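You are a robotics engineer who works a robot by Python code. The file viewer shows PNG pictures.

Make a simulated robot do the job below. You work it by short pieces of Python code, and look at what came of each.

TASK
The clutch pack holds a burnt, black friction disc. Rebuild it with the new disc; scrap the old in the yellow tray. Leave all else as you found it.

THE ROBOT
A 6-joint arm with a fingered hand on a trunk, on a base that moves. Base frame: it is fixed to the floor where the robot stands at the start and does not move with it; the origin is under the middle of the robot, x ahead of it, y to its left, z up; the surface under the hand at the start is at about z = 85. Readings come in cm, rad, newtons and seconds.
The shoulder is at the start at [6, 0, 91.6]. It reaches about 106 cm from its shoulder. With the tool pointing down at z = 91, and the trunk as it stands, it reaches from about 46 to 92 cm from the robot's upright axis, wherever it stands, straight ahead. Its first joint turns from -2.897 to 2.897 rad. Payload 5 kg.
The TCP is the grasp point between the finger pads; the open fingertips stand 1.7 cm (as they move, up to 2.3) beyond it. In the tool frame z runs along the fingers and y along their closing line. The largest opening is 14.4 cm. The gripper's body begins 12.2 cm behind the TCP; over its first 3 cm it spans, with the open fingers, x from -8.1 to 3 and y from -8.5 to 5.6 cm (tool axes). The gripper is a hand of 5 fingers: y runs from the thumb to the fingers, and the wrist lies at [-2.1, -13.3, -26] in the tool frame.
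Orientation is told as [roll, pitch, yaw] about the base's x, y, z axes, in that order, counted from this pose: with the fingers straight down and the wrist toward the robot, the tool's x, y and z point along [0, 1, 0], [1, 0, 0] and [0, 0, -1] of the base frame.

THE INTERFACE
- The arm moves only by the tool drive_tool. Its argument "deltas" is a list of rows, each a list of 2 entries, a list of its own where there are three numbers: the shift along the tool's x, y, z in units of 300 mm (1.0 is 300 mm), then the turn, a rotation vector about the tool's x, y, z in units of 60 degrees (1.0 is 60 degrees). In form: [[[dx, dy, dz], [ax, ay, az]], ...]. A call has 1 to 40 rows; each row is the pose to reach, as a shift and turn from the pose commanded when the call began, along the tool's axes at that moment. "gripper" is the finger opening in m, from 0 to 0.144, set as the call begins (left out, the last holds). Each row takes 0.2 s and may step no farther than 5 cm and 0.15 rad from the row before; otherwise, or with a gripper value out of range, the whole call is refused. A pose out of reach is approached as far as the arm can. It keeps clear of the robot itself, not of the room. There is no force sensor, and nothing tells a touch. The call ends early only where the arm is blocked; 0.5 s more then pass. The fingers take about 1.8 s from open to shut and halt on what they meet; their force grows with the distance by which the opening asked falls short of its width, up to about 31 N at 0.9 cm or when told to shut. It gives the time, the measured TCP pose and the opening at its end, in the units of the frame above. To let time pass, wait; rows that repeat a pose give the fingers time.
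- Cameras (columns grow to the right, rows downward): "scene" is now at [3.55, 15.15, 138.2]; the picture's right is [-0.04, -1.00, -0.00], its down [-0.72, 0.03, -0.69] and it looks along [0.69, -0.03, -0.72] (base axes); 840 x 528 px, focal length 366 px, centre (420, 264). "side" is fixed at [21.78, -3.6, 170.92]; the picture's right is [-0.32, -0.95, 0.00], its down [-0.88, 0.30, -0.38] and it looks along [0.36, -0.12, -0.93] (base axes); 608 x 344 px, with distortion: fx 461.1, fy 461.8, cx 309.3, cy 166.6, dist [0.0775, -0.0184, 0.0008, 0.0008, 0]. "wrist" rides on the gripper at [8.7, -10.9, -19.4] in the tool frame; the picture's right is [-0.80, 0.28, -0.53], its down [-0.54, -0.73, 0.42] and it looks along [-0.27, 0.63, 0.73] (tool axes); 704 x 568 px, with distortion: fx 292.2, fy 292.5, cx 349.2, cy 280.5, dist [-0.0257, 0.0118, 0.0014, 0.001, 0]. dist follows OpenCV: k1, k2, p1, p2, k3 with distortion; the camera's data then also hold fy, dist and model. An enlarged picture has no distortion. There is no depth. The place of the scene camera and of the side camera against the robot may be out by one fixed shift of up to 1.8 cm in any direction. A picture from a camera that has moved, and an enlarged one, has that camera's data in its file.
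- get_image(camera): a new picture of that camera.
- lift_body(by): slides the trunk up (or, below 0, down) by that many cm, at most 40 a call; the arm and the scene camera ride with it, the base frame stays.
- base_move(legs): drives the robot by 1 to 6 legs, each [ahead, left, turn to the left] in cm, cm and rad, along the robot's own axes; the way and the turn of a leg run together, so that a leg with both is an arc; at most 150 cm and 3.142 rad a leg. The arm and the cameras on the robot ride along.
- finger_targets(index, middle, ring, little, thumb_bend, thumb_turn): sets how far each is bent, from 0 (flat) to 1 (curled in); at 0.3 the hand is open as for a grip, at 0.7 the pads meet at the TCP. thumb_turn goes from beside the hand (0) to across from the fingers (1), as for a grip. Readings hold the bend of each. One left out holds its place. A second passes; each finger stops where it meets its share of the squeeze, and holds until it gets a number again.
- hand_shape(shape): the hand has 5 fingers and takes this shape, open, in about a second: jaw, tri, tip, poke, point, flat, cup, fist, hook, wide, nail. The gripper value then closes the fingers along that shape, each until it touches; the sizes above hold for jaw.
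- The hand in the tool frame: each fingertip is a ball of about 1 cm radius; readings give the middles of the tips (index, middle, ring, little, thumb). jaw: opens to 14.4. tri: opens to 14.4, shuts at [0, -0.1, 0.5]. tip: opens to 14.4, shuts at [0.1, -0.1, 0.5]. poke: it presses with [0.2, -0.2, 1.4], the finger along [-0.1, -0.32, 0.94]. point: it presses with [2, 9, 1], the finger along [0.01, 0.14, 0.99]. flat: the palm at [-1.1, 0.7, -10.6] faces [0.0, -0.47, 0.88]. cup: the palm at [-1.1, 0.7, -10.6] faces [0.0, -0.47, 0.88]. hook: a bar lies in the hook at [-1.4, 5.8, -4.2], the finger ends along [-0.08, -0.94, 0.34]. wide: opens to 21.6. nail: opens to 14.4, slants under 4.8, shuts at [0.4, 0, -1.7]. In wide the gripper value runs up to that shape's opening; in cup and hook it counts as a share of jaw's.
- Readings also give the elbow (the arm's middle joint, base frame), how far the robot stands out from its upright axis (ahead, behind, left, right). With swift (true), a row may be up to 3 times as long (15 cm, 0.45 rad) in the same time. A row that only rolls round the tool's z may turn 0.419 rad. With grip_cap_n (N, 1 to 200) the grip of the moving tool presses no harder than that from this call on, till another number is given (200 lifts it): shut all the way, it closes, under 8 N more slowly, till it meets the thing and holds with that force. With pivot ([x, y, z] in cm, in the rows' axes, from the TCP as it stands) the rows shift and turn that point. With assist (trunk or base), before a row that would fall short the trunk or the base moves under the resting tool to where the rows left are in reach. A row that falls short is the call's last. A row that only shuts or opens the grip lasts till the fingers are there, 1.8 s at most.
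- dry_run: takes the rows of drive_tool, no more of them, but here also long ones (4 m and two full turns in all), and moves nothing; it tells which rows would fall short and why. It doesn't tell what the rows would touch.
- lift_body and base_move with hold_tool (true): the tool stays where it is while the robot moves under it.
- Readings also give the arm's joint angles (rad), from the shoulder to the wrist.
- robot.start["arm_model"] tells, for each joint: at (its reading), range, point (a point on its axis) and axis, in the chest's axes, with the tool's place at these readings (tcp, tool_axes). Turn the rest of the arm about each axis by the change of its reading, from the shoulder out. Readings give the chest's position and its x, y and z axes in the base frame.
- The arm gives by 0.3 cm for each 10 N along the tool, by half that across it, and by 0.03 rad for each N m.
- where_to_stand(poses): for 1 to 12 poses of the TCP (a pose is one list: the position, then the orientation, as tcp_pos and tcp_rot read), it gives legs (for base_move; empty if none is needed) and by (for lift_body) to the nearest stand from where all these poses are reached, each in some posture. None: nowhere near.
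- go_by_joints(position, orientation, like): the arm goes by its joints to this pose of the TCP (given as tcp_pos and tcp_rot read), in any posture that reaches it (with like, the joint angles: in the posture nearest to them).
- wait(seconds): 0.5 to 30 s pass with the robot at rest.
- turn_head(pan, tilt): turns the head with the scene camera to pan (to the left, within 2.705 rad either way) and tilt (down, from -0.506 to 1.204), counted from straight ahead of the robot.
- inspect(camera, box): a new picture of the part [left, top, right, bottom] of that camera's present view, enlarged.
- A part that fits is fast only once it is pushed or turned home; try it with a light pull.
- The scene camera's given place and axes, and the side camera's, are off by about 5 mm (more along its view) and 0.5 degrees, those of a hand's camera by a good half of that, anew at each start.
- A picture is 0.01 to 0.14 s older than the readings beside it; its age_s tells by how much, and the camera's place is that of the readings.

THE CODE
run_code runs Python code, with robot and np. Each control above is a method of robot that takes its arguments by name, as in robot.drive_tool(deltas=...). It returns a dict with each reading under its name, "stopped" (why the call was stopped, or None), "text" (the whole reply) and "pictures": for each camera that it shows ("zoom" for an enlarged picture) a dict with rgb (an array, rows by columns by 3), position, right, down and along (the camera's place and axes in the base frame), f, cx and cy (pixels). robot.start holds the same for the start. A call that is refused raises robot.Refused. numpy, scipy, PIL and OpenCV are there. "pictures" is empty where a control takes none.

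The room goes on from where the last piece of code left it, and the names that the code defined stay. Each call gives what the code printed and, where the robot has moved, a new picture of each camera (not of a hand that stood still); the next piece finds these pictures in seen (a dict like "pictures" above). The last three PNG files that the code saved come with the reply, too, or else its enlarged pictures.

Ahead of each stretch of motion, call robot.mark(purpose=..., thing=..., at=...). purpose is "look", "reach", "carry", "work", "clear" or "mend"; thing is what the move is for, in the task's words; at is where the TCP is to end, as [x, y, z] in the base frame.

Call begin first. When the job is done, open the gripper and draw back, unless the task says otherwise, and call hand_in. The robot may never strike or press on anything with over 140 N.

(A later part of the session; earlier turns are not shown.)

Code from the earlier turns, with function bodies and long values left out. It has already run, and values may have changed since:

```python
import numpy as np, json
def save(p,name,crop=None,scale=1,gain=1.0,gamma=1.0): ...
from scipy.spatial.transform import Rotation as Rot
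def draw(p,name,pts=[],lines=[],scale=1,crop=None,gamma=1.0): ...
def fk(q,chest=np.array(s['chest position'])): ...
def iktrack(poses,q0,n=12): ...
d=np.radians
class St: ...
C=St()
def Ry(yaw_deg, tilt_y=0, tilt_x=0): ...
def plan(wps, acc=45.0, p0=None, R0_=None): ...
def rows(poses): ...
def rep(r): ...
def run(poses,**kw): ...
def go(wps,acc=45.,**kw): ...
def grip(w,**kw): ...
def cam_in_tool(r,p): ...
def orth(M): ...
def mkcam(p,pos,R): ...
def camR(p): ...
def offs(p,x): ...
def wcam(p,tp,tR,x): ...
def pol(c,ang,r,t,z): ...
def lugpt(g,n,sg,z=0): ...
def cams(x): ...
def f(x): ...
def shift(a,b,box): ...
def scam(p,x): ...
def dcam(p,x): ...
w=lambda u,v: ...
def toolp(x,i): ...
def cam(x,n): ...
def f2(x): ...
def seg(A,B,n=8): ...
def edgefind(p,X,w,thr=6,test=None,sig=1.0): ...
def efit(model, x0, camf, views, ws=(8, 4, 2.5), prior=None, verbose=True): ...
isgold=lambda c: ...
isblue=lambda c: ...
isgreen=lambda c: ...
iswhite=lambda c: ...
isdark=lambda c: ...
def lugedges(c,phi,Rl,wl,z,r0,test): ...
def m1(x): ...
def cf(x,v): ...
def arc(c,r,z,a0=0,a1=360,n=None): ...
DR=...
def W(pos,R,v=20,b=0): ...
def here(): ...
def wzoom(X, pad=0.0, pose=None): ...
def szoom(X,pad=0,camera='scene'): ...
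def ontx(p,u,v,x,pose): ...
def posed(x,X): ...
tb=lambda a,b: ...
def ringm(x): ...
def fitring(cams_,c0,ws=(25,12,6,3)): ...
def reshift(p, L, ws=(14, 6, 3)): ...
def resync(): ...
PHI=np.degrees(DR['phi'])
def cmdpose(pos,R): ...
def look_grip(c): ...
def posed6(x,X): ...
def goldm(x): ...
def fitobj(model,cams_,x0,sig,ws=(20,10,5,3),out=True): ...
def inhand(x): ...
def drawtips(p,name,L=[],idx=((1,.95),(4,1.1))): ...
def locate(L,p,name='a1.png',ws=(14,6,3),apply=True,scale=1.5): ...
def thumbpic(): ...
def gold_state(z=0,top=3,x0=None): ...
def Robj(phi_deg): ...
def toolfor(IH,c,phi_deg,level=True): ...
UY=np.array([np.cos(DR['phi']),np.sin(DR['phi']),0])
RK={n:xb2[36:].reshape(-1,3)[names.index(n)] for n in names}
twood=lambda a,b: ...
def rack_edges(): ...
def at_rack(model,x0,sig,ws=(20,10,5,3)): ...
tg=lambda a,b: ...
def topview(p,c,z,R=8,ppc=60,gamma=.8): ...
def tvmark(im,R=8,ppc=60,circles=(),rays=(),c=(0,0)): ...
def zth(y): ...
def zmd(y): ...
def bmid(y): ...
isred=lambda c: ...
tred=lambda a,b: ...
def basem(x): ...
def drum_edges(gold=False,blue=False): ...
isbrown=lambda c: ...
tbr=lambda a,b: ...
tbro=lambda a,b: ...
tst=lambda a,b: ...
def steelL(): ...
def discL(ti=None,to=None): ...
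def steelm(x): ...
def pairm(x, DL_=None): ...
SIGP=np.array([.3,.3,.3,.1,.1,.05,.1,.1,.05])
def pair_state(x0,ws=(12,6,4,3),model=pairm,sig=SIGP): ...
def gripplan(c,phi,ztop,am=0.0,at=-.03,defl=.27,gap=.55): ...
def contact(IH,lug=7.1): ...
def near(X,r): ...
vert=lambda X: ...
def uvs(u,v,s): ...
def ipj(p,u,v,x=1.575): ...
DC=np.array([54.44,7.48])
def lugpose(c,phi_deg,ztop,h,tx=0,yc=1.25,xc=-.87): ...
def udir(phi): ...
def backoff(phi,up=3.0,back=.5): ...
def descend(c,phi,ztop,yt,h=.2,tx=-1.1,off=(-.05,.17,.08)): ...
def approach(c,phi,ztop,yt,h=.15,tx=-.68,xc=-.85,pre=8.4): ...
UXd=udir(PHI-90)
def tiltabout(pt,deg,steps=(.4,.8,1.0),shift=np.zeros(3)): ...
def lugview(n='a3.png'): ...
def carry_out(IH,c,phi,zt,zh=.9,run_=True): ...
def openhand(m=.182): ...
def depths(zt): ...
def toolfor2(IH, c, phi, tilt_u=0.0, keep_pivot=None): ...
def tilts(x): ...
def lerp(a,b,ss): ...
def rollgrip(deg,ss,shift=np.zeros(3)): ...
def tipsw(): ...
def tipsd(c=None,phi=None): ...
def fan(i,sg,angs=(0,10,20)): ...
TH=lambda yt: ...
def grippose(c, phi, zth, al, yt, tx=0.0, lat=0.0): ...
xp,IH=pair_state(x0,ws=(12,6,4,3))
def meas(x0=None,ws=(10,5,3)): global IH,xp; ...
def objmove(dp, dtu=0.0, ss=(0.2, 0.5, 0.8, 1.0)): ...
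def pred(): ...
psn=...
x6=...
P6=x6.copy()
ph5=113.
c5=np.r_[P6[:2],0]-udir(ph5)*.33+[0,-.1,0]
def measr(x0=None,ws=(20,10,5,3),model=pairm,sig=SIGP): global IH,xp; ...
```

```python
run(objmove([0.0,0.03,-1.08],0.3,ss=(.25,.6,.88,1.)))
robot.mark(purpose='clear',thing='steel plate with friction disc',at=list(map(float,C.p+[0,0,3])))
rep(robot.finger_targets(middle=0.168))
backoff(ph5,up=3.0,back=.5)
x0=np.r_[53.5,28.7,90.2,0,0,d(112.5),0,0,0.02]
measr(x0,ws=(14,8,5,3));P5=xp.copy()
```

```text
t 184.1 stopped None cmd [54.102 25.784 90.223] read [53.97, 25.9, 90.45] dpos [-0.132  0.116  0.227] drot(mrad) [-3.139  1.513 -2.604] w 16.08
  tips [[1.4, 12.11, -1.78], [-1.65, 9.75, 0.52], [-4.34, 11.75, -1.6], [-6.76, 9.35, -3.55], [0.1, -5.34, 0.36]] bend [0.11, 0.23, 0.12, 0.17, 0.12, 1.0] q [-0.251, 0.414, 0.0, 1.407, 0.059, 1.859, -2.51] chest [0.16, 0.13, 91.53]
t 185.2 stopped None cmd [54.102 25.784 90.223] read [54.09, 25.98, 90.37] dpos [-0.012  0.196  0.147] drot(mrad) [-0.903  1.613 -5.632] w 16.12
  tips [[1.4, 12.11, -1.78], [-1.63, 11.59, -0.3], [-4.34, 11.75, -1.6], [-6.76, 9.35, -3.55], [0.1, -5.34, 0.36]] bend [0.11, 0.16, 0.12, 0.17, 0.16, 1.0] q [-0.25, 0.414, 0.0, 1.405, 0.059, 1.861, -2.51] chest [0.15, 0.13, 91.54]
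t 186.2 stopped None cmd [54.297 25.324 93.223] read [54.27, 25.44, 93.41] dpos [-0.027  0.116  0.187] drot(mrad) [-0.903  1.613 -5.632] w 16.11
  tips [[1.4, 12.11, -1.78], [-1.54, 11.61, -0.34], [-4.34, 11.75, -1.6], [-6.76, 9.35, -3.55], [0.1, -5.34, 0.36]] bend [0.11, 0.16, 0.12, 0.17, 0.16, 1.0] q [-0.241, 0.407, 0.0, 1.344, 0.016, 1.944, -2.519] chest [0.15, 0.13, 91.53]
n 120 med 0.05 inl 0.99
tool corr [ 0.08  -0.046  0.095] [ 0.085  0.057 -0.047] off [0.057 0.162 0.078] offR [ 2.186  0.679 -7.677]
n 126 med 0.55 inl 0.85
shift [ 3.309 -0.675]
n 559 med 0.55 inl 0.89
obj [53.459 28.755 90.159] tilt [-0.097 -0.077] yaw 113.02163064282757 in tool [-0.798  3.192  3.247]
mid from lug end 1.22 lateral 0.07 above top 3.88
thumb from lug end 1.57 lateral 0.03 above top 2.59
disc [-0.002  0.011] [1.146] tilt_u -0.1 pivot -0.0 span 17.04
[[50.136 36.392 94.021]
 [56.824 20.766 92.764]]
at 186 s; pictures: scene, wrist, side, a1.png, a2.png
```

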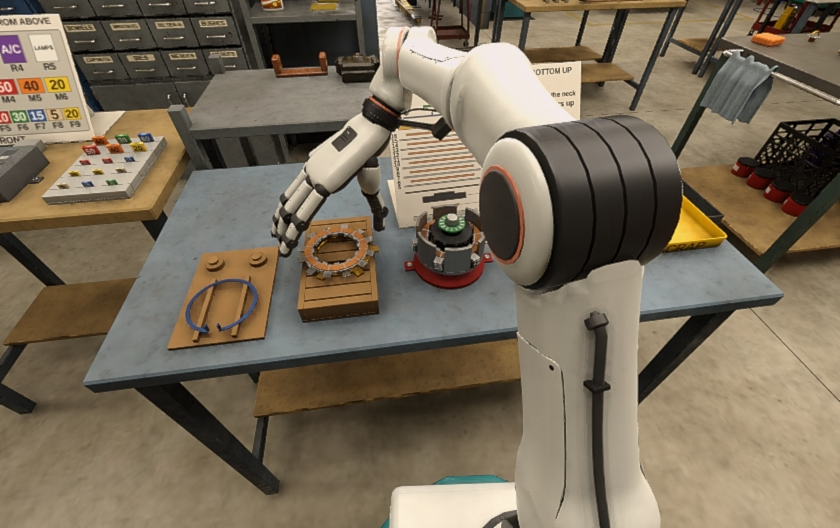

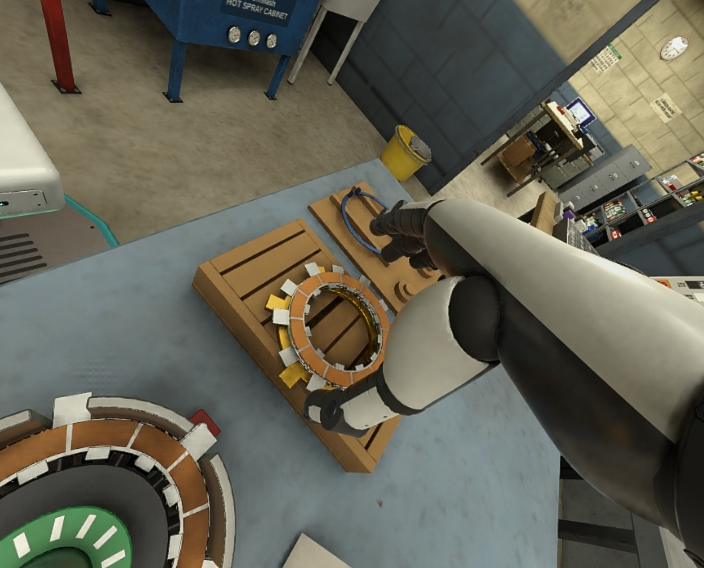

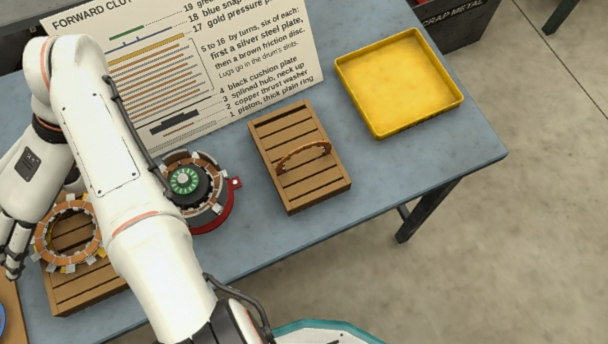

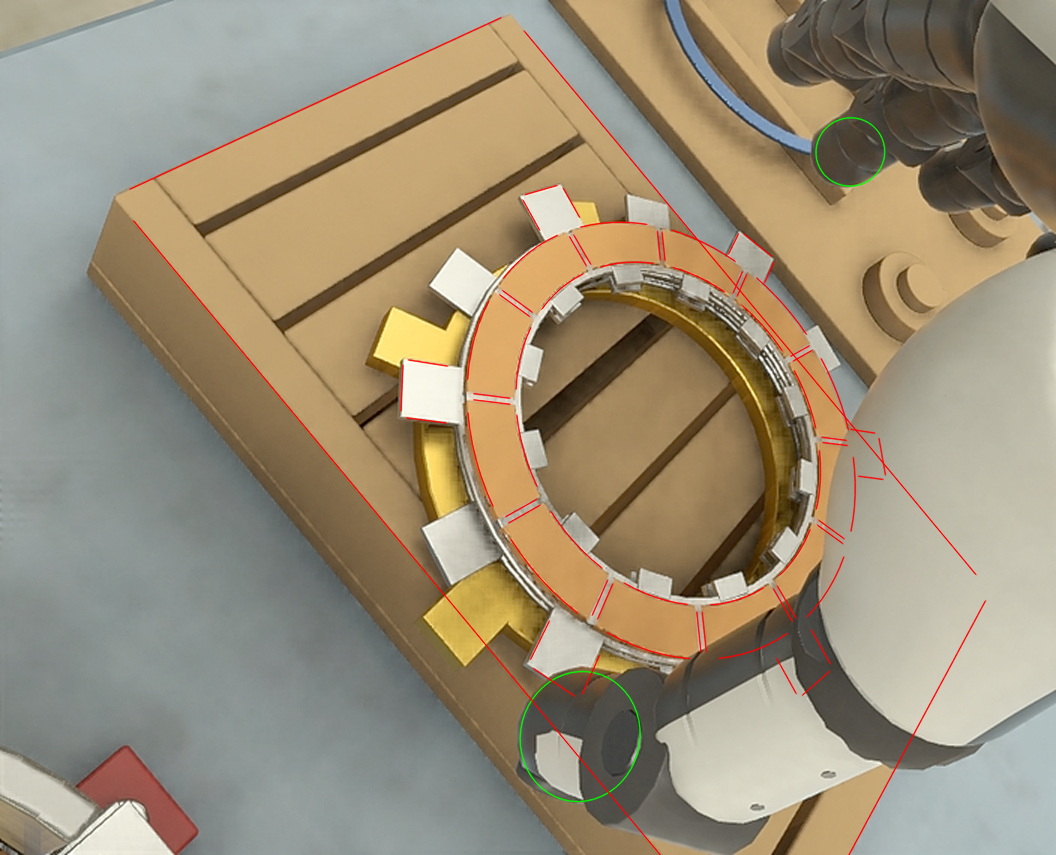

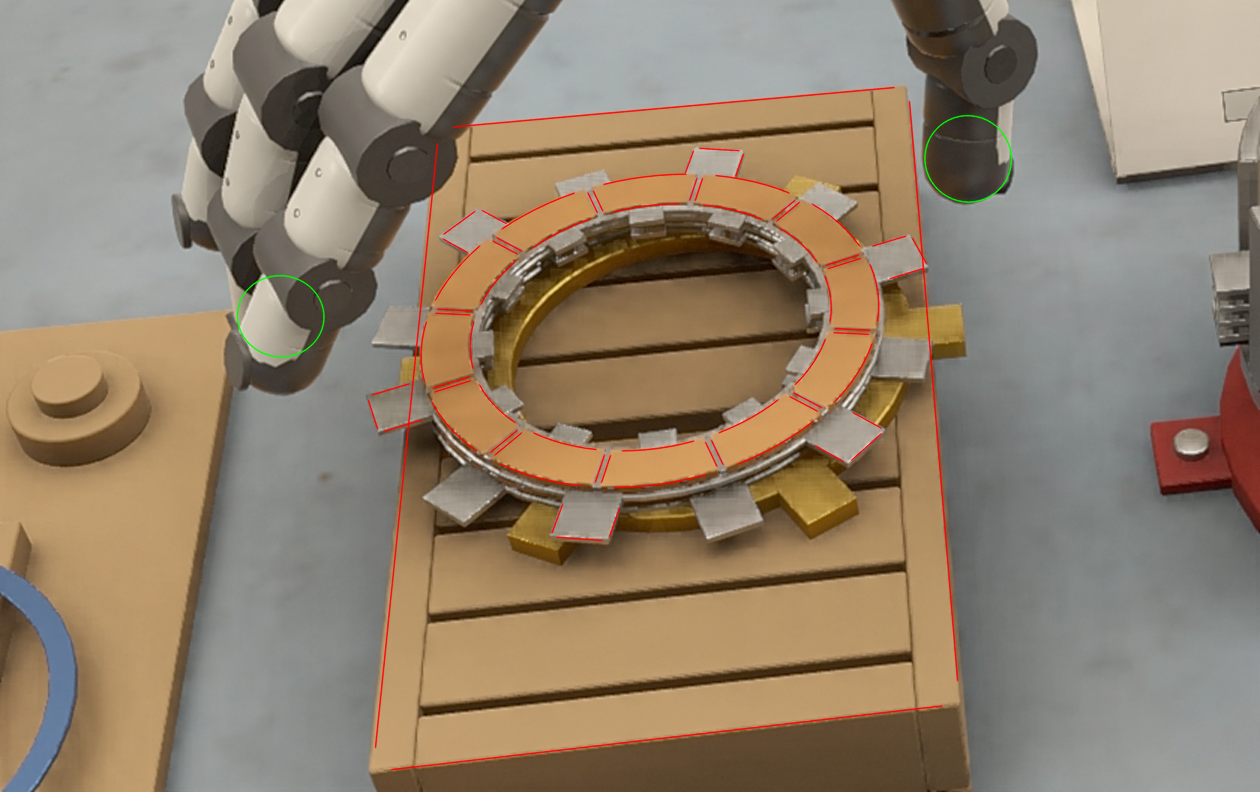

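```python
p=robot.inspect(camera='wrist',box=[0,380,260,568])['pictures']['zoom'];save(p,'a1.png',gamma=.7,scale=1.4)
p1=szoom(np.r_[arc(DR['c'],7.3,-4.8,130,250),arc(DR['c'],7.3,-1.3,130,250)],0);save(p1,'a2.png',gamma=.55,scale=1.5)
p2=szoom(np.r_[arc(DR['c'],7.3,-4.8,200,340),arc(DR['c'],3,-1.3,200,340)],0,'side');save(p2,'a3.png',gamma=.55,scale=1.5)
```

```text
at 186 s; pictures: a1.png, a2.png, a3.png
```

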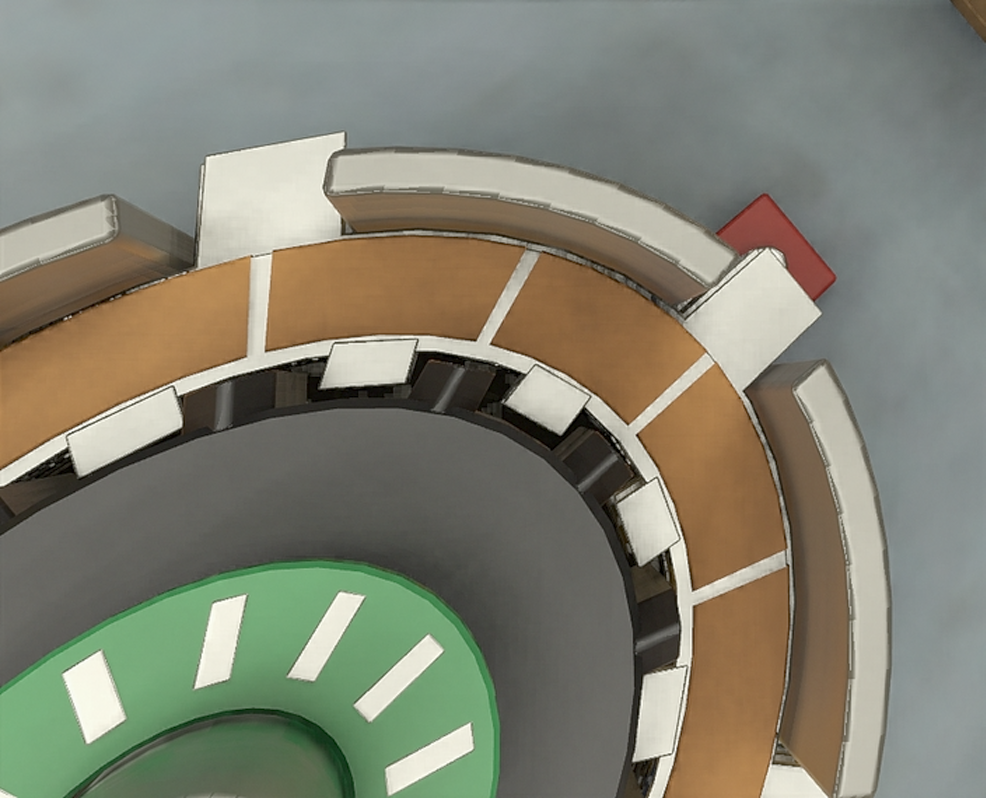

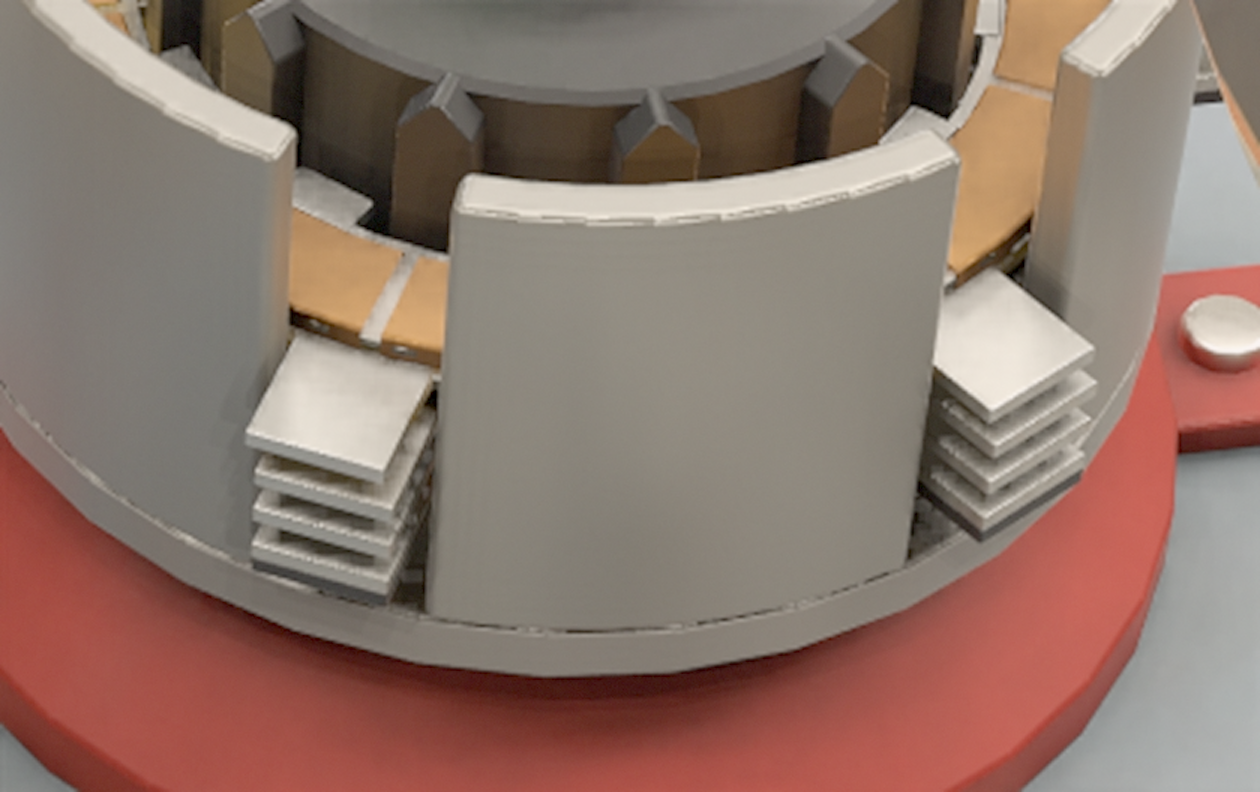

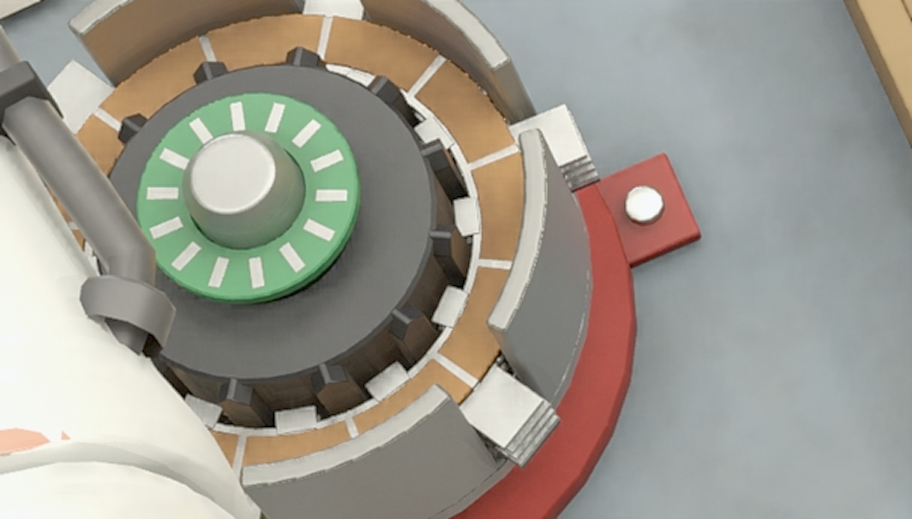

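```python
def to_drum(ztop,dz=-.42,w=.073):
    Rf=Ry(PHI+6.0);tp,tR=here();pre,R=grippose(DC,PHI,ztop+dz,-8.5,-4.76)
    robot.mark(purpose='reach',thing='steel plate with friction disc',at=list(map(float,pre)))
    C.off=np.array([.03,.15,.05])
    go([W([tp[0],tp[1]-3,98.6],tR,22,3.5),W([pre[0],pre[1],98.4],R,22)],acc=45,gripper=w)
    yt=openhand(.148);C.off=np.array([.03,.19,.10])
    pre,R=grippose(DC,PHI,ztop+dz,-8.5,yt);tch,_=grippose(DC,PHI,ztop+dz,-8.2,yt)
    go([W(pre+[0,0,2.6],R,12,1.0),W(pre+[0,0,.1],R,8,.25),W(tch,R,3)],acc=30)
    meas(np.r_[DC[0],DC[1],ztop,0,0,d(PHI),0,0,0],ws=(12,6,4,3));return yt
TH=lambda yt:np.array([0.0,yt,0.48])
yt=to_drum(91.5,-.44)
```

```text
t 189.1 stopped None cmd [54.352  3.532 98.35 ] read [54.13, 3.55, 98.36] dpos [-0.222  0.018  0.01 ] drot(mrad) [0.235 0.235 3.603] w 7.29
  tips [[0.86, 4.7, 0.51], [-1.49, 4.61, 0.5], [-3.91, 4.71, 0.06], [-6.11, 4.99, -1.79], [0.04, -4.71, 0.39]] bend [0.5, 0.5, 0.5, 0.5, 0.5, 1.0] q [0.166, 0.255, 0.0, 1.419, -0.141, 2.131, -2.69] chest [0.14, 0.07, 91.54]
t 190.4 stopped None cmd [54.352  3.532 98.35 ] read [54.13, 3.56, 98.37] dpos [-0.222  0.028  0.02 ] drot(mrad) [2.182 0.691 3.603] w 13.5
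  tips [[1.25, 10.07, -0.66], [-1.54, 10.3, 0.06], [-4.26, 10.31, -0.92], [-6.75, 9.17, -3.46], [0.06, -4.83, 0.37]] bend [0.22, 0.21, 0.21, 0.2, 0.51, 0.99] q [0.166, 0.255, 0.0, 1.419, -0.141, 2.131, -2.69] chest [0.14, 0.07, 91.54]
t 192.0 stopped None cmd [54.302  3.858 91.44 ] read [54.07, 3.95, 91.59] dpos [-0.232  0.092  0.15 ] drot(mrad) [0.235 0.235 3.603] w 15.66
  tips [[1.46, 12.12, -1.79], [-1.59, 12.16, -0.53], [-4.3, 11.93, -1.51], [-6.78, 9.5, -3.82], [0.07, -4.86, 0.38]] bend [0.1, 0.14, 0.12, 0.15, 0.33, 1.0] q [0.157, 0.269, 0.0, 1.566, -0.035, 1.925, -2.66] chest [0.14, 0.07, 91.54]
n 131 med 0.26 inl 0.93
tool corr [-0.153  0.049 -0.195] [-2.406  0.552  0.051] off [-0.123  0.239 -0.095] offR [ 0.828 -0.217  1.654]
n 26 med 0.4 inl 0.85
shift [ 4.593 -1.28 ]
n 210 med 0.64 inl 0.8
obj [54.417  7.536 91.487] tilt [-0.449  0.015] yaw 96.15878473018707 in tool [-1.016  3.293 -0.146]
disc offset [-0.011 -0.016] dyaw 1.0123329567031327
mid along 8.93 lateral(+front) 0.46 z 91.86
thumb along -8.17 lateral(+front) 0.17 z 90.97
mid from lug end 1.77 lateral 0.52 above top 0.44
thumb from lug end 1.12 lateral 0.08 above top -0.58
plate along 0.06 lateral(+front) 0.02 tilt_u -0.4 pivot 0.1 span 17.12
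at 192 s; pictures: scene, wrist, side, a1.png, a2.png
```

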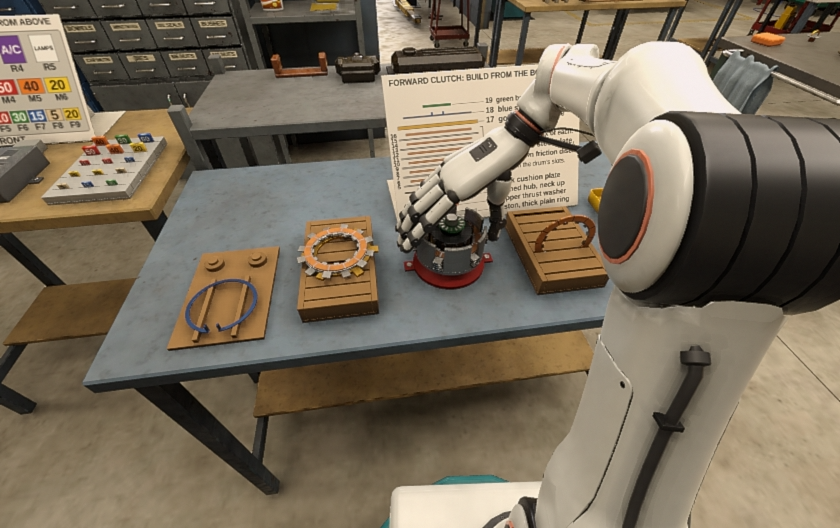

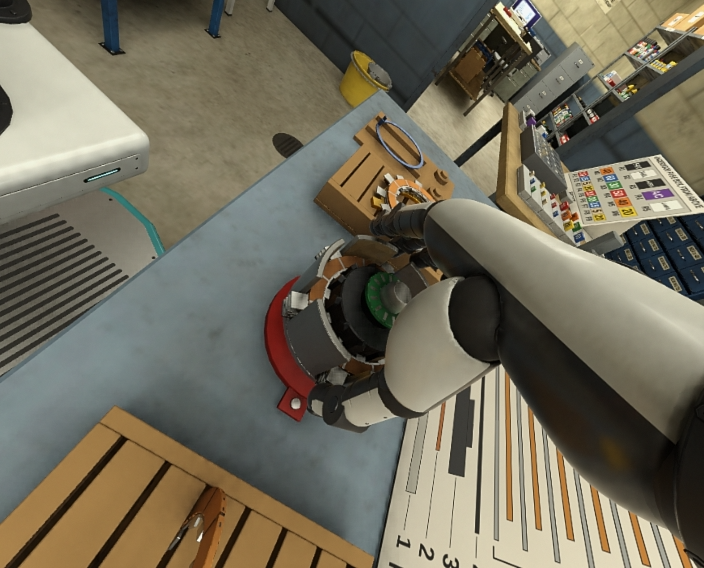

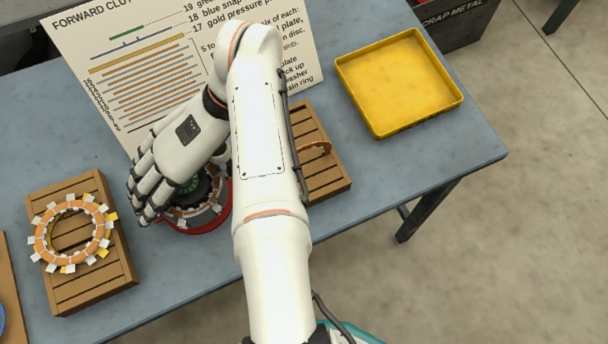

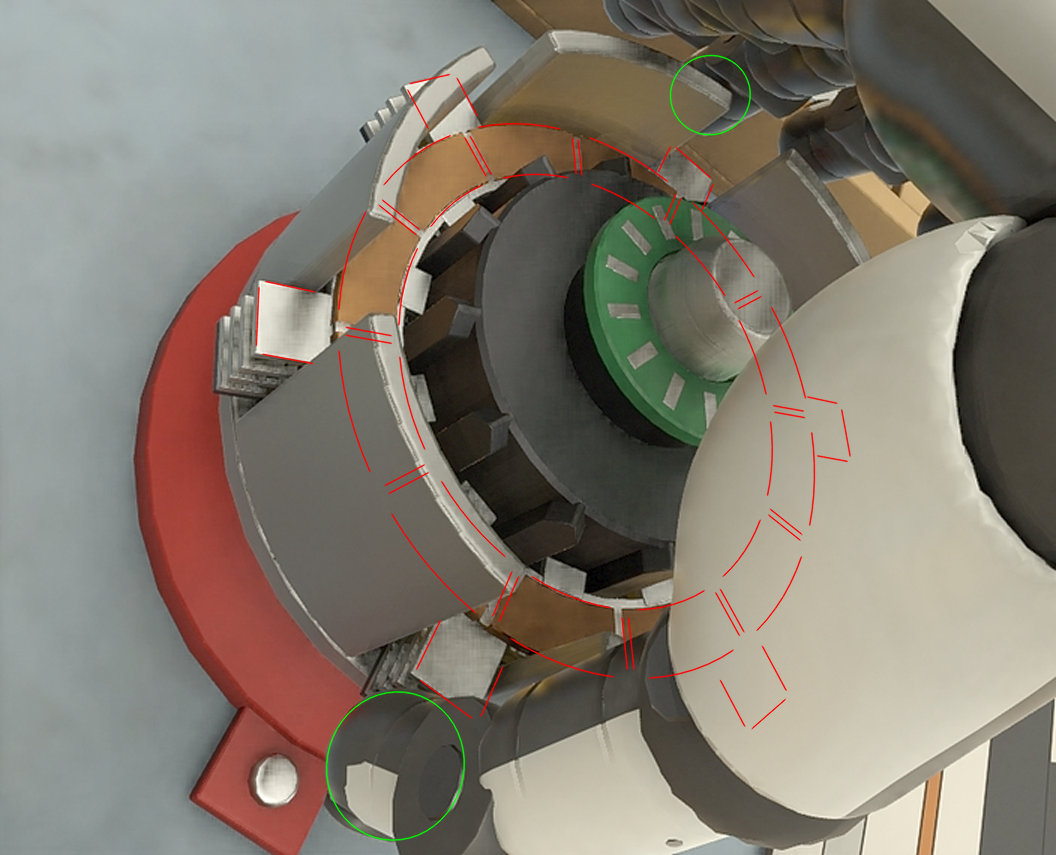

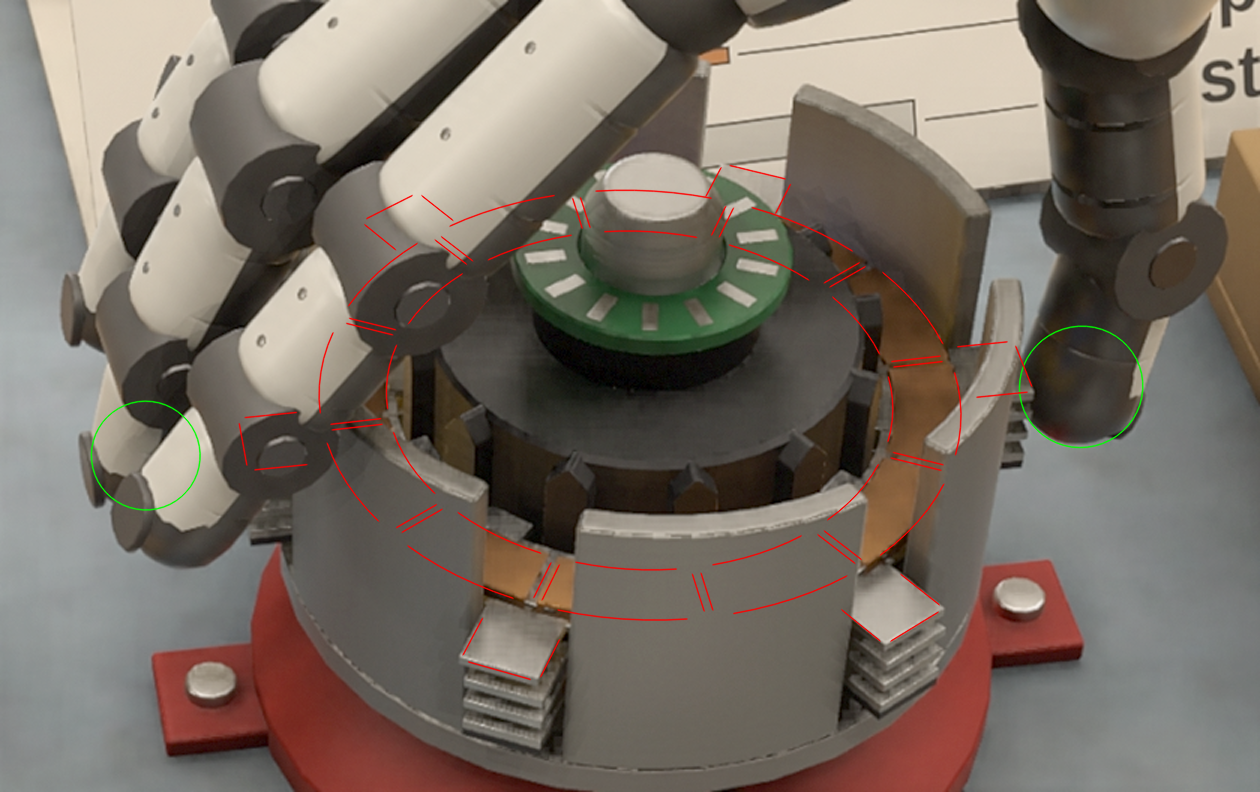

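```python
run([(C.p+UXd*.21+np.array([0,0,.17]),C.R)])
robot.mark(purpose='work',thing='steel plate with friction disc',at=list(map(float,C.p+UY*.95)))
rep(robot.finger_targets(middle=0.29))
run([(C.p+UY*.92*s,C.R) for s in(.4,.8,1.)])
C.off=np.array([-0.05,.19,.05]);x0=xp.copy();x0[8]=d(-2)
meas(x0)
```

```text
t 192.6 stopped None cmd [54.511  3.882 91.61 ] read [54.39, 4.05, 91.82] dpos [-0.121  0.168  0.21 ] drot(mrad) [2.182 0.691 3.603] w 15.61
  tips [[1.46, 12.12, -1.79], [-1.59, 12.16, -0.53], [-4.3, 11.93, -1.51], [-6.78, 9.5, -3.82], [-0.08, -4.72, 0.46]] bend [0.1, 0.14, 0.12, 0.15, 0.33, 1.0] q [0.157, 0.274, 0.0, 1.553, -0.038, 1.932, -2.66] chest [0.15, 0.07, 91.54]
t 193.9 stopped None cmd [54.511  3.882 91.61 ] read [54.26, 4.34, 91.92] dpos [-0.251  0.458  0.31 ] drot(mrad) [ 7.507 -0.106  5.601] w 15.84
  tips [[1.46, 12.12, -1.79], [-1.7, 10.21, 0.45], [-4.3, 11.93, -1.51], [-6.78, 9.5, -3.82], [0.01, -5.02, 0.43]] bend [0.1, 0.22, 0.12, 0.15, 0.17, 1.0] q [0.155, 0.274, 0.0, 1.555, -0.033, 1.937, -2.663] chest [0.13, 0.13, 91.54]
t 195.0 stopped None cmd [54.404  4.796 91.61 ] read [54.42, 5.01, 91.81] dpos [0.016 0.214 0.2  ] drot(mrad) [ 3.384 -0.054  3.604] w 16.26
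  tips [[1.46, 12.12, -1.79], [-1.67, 9.67, 0.58], [-4.3, 11.93, -1.51], [-6.78, 9.5, -3.82], [0.02, -5.45, 0.36]] bend [0.1, 0.24, 0.12, 0.15, 0.12, 1.0] q [0.141, 0.267, 0.0, 1.562, -0.024, 1.918, -2.642] chest [0.13, 0.07, 91.54]
n 158 med 0.3 inl 0.87
tool corr [ 0.007 -0.002  0.111] [0.855 4.411 0.039] off [-0.043  0.188  0.161] offR [7.241 3.348 1.63 ]
n 34 med 0.73 inl 0.85
shift [ 3.483 -1.659]
n 205 med 0.36 inl 0.92
obj [54.437  7.42  91.488] tilt [-0.033  0.09 ] yaw 96.73656400258999 in tool [-0.63   2.353  0.295]
disc offset [ 0.006 -0.023] dyaw -0.1910079243390971
mid along 7.33 lateral(+front) -0.19 z 91.24
thumb along -7.88 lateral(+front) -0.23 z 91.38
mid from lug end 0.29 lateral -0.21 above top -0.24
thumb from lug end 0.73 lateral -0.23 above top -0.11
plate along -0.06 lateral(+front) 0.01 tilt_u -0.0 pivot 0.1 span 15.22
at 195 s; pictures: scene, wrist, side, a1.png, a2.png
```

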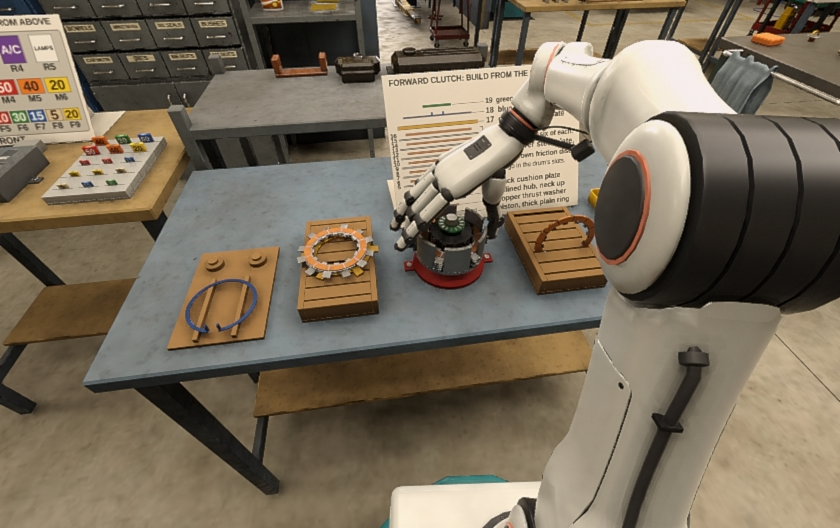

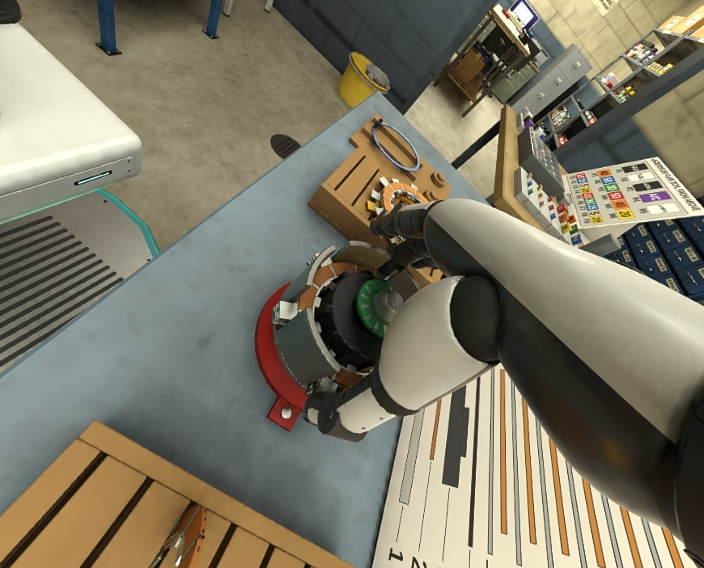

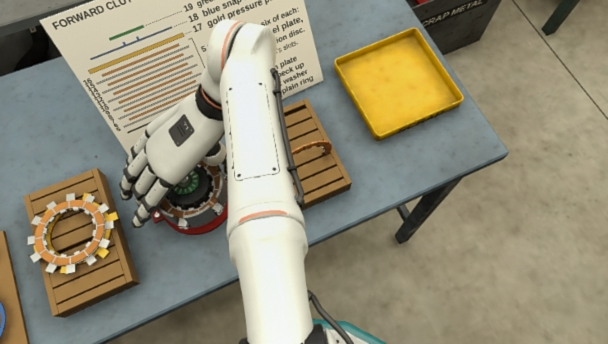

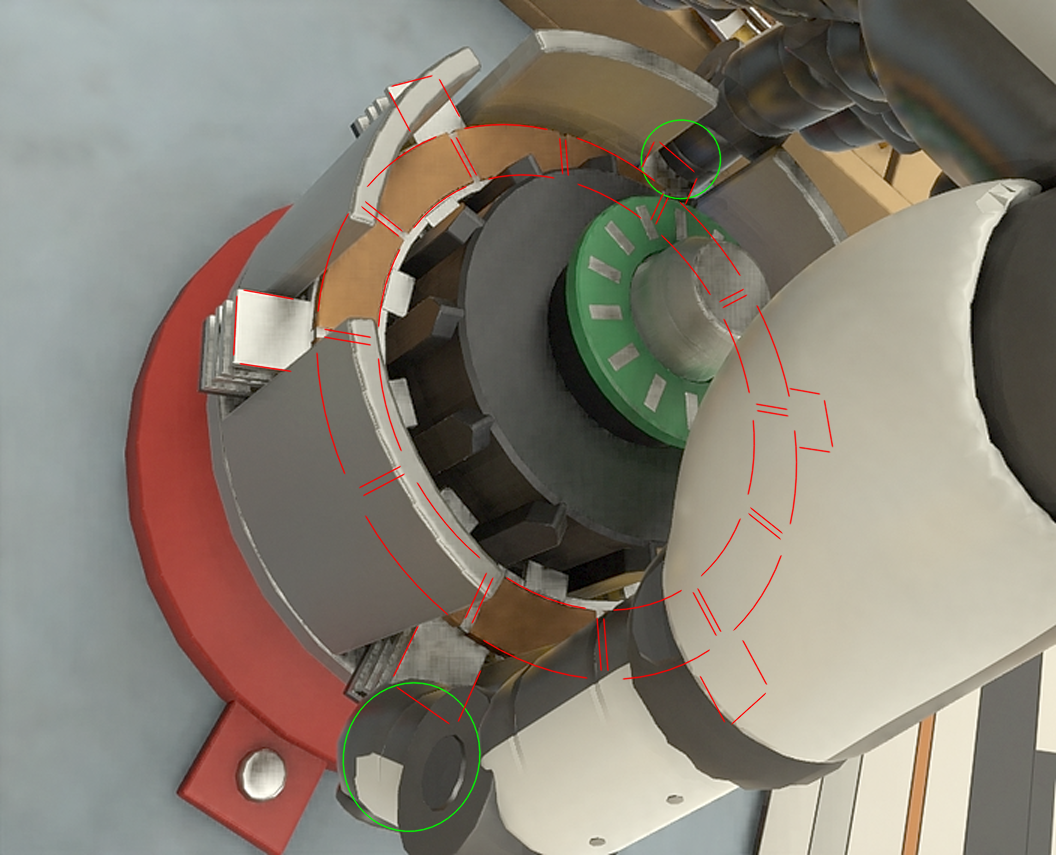

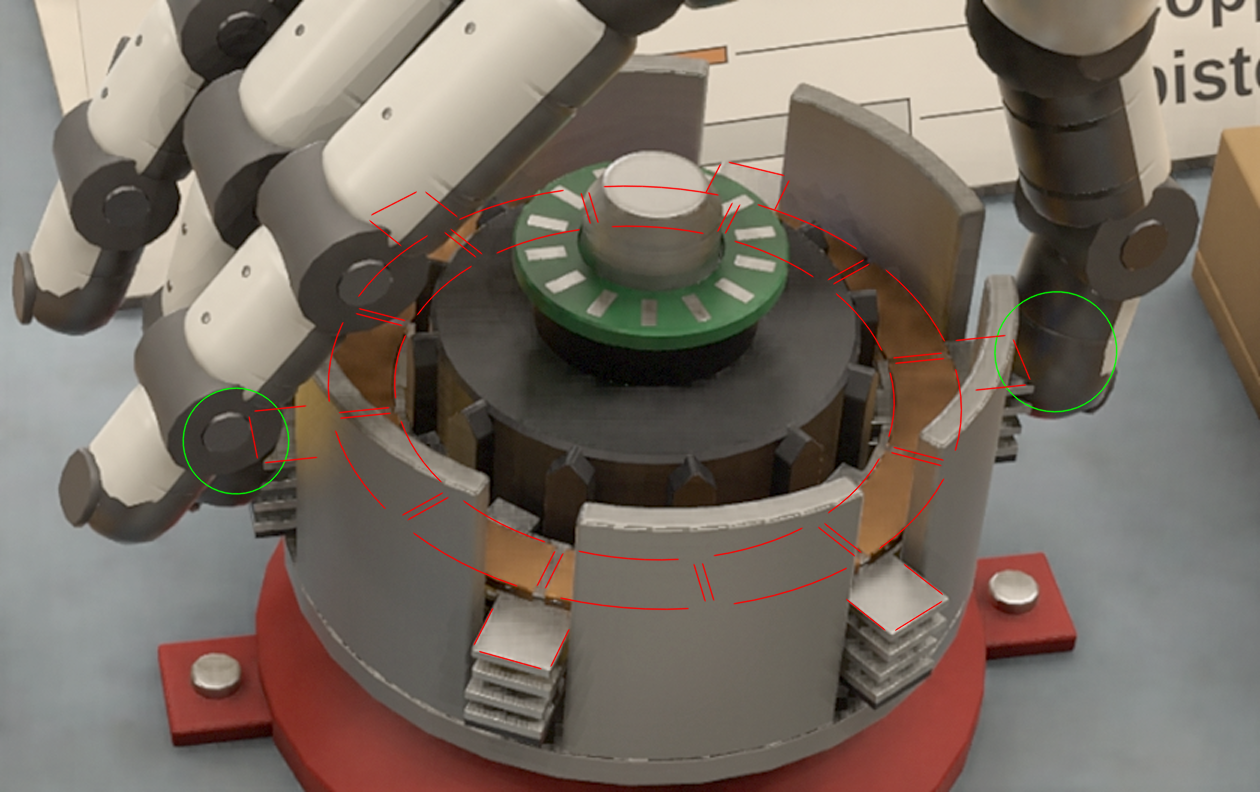

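```python
robot.mark(purpose='mend',thing='steel plate with friction disc',at=list(map(float,C.p-UXd*.16-[0,0,.2])))
a=(C.p.copy(),C.R.copy());b=objmove(-UXd*.16+np.array([0,0,-.21]),0.5,ss=(1.,))[0]
m=lerp(a,b,(.5,))[0]
run([(a[0]-UY*.45,a[1]),(m[0]-UY*.85,m[1]),(b[0]-UY*.85,b[1]),(b[0]-UY*.4,b[1]),(b[0]+UY*.07,b[1])])
meas()
```

```text
t 196.5 stopped None cmd [54.238  4.845 91.379] read [54.04, 4.96, 91.55] dpos [-0.198  0.115  0.171] drot(mrad) [ 4.162 -1.969 -1.422] w 16.32
  tips [[1.46, 12.12, -1.79], [-1.7, 9.71, 0.61], [-4.3, 11.93, -1.51], [-6.78, 9.5, -3.82], [0.02, -5.45, 0.36]] bend [0.1, 0.24, 0.12, 0.15, 0.12, 1.0] q [0.147, 0.265, 0.0, 1.574, -0.012, 1.913, -2.646] chest [0.14, 0.07, 91.54]
n 136 med 0.22 inl 0.93
tool corr [ 0.005  0.044 -0.15 ] [-1.79   0.632 -0.001] off [-0.038  0.233  0.011] offR [ 5.369 -2.341 -3.424]
n 31 med 0.51 inl 0.77
shift [ 1.55 -2.5 ]
n 200 med 0.47 inl 0.82
obj [54.397  7.358 91.474] tilt [-0.553  0.223] yaw 96.68521238655994 in tool [-0.702  2.18  -0.057]
disc offset [-0.006 -0.05 ] dyaw -0.4519907077527365
mid along 7.48 lateral(+front) -0.12 z 90.90
thumb along -7.77 lateral(+front) -0.06 z 90.97
mid from lug end 0.51 lateral -0.18 above top -0.51
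thumb from lug end 0.55 lateral -0.11 above top -0.57
plate along -0.12 lateral(+front) 0.06 tilt_u -0.5 pivot 0.3 span 15.26
at 196 s; pictures: scene, wrist, side, a1.png, a2.png
```

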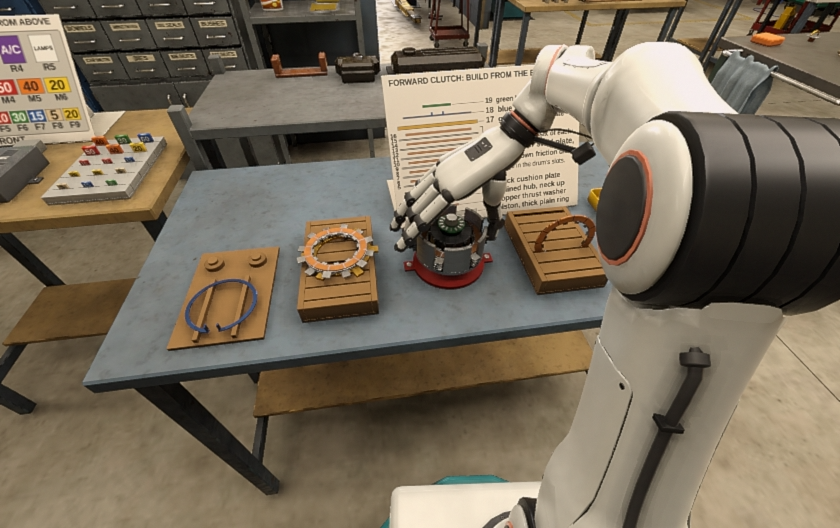

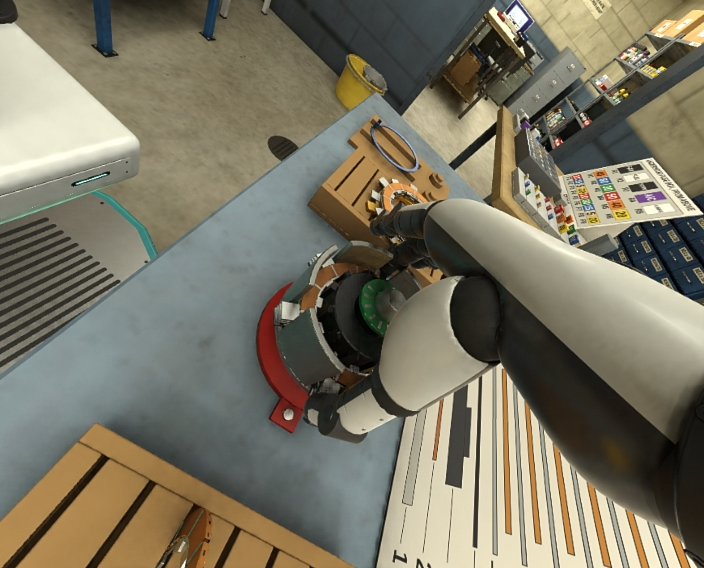

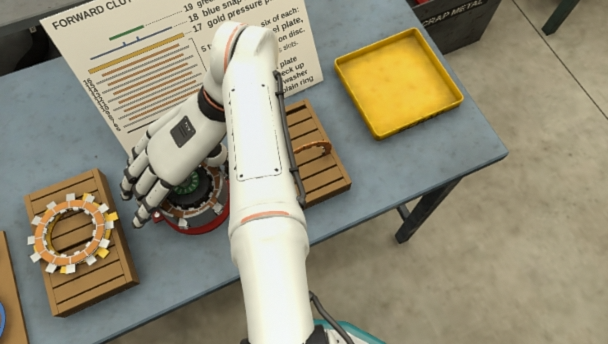

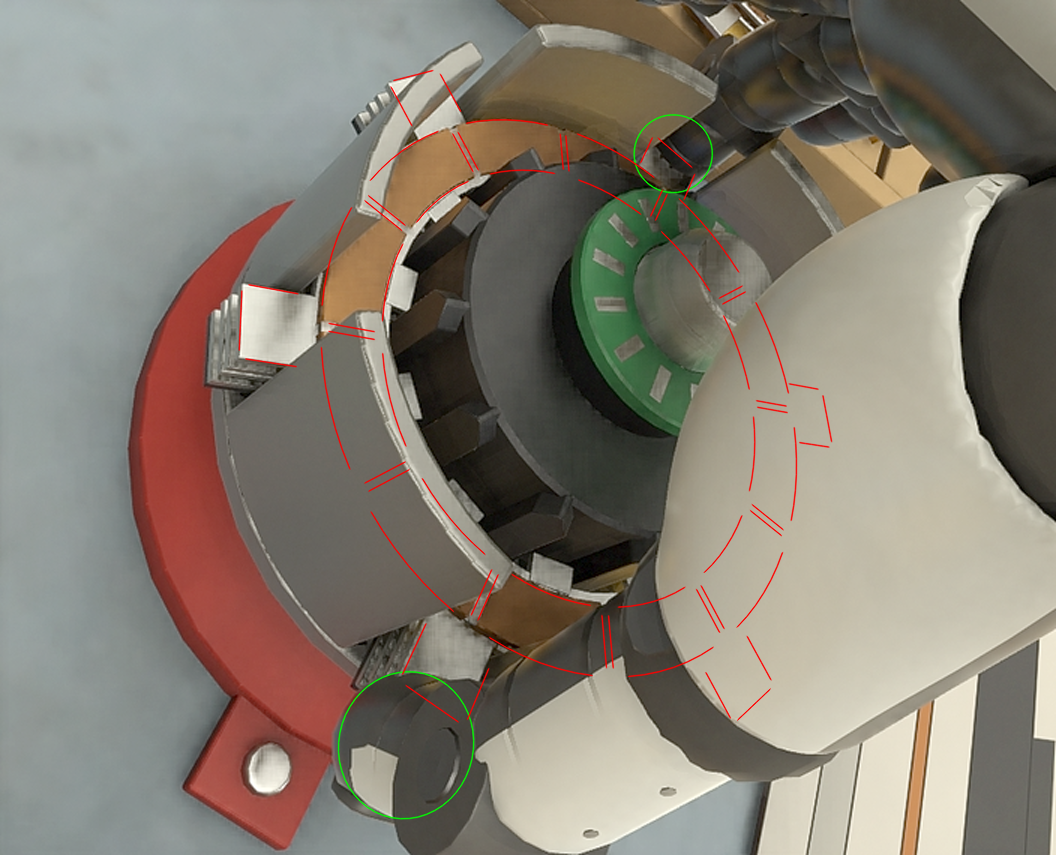

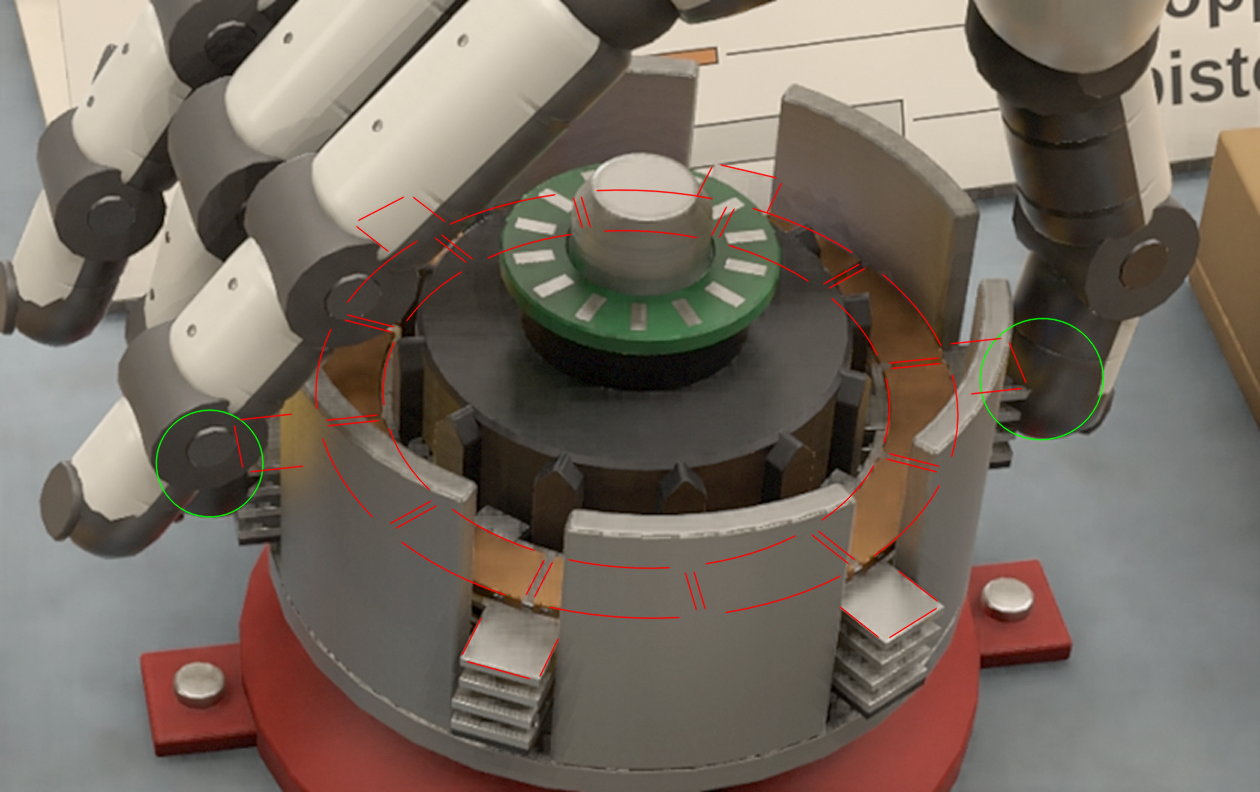

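```python
robot.mark(purpose='carry',thing='steel plate with friction disc',at=[54.2,5.0,92.2])
run([(C.p+np.array([0,0,.7])*s+UY*.12*min(1,3*s)+UXd*.03*s,C.R) for s in(.1,.35,.7,1.)])
C.off=np.array([0.,.19,-.02]);x0=xp.copy();x0[2]+=.4;x0[1]+=.1
meas(x0)
```

```text
t 197.8 stopped None cmd [54.253  4.967 92.079] read [54.09, 5.13, 92.18] dpos [-0.163  0.163  0.101] drot(mrad) [-0.866  1.998 -0.385] w 16.21
  tips [[1.46, 12.12, -1.79], [-1.72, 9.61, 0.64], [-4.3, 11.93, -1.51], [-6.78, 9.5, -3.82], [0.1, -5.51, 0.46]] bend [0.1, 0.24, 0.12, 0.15, 0.12, 1.0] q [0.143, 0.264, 0.0, 1.562, -0.023, 1.927, -2.641] chest [0.15, 0.08, 91.53]
n 155 med 0.32 inl 0.93
tool corr [-0.027 -0.03  -0.011] [1.498 5.339 0.047] off [-0.027  0.16  -0.031] offR [ 3.628  6.34  -2.341]
n 37 med 0.44 inl 0.84
shift [ 4.374 -1.458]
n 242 med 0.4 inl 0.91
obj [54.424  7.446 91.986] tilt [-1.543  2.957] yaw 96.34677009237426 in tool [-0.714  2.214  0.084]
disc offset [ 0.011 -0.007] dyaw -0.13901796544485406
mid along 7.43 lateral(+front) -0.17 z 91.51
thumb along -7.79 lateral(+front) -0.02 z 91.53
mid from lug end 0.38 lateral -0.17 above top -0.31
thumb from lug end 0.65 lateral -0.11 above top -0.62
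plate along -0.03 lateral(+front) 0.02 tilt_u -1.2 pivot 3.1 span 15.23
at 198 s; pictures: scene, wrist, side, a1.png, a2.png
```

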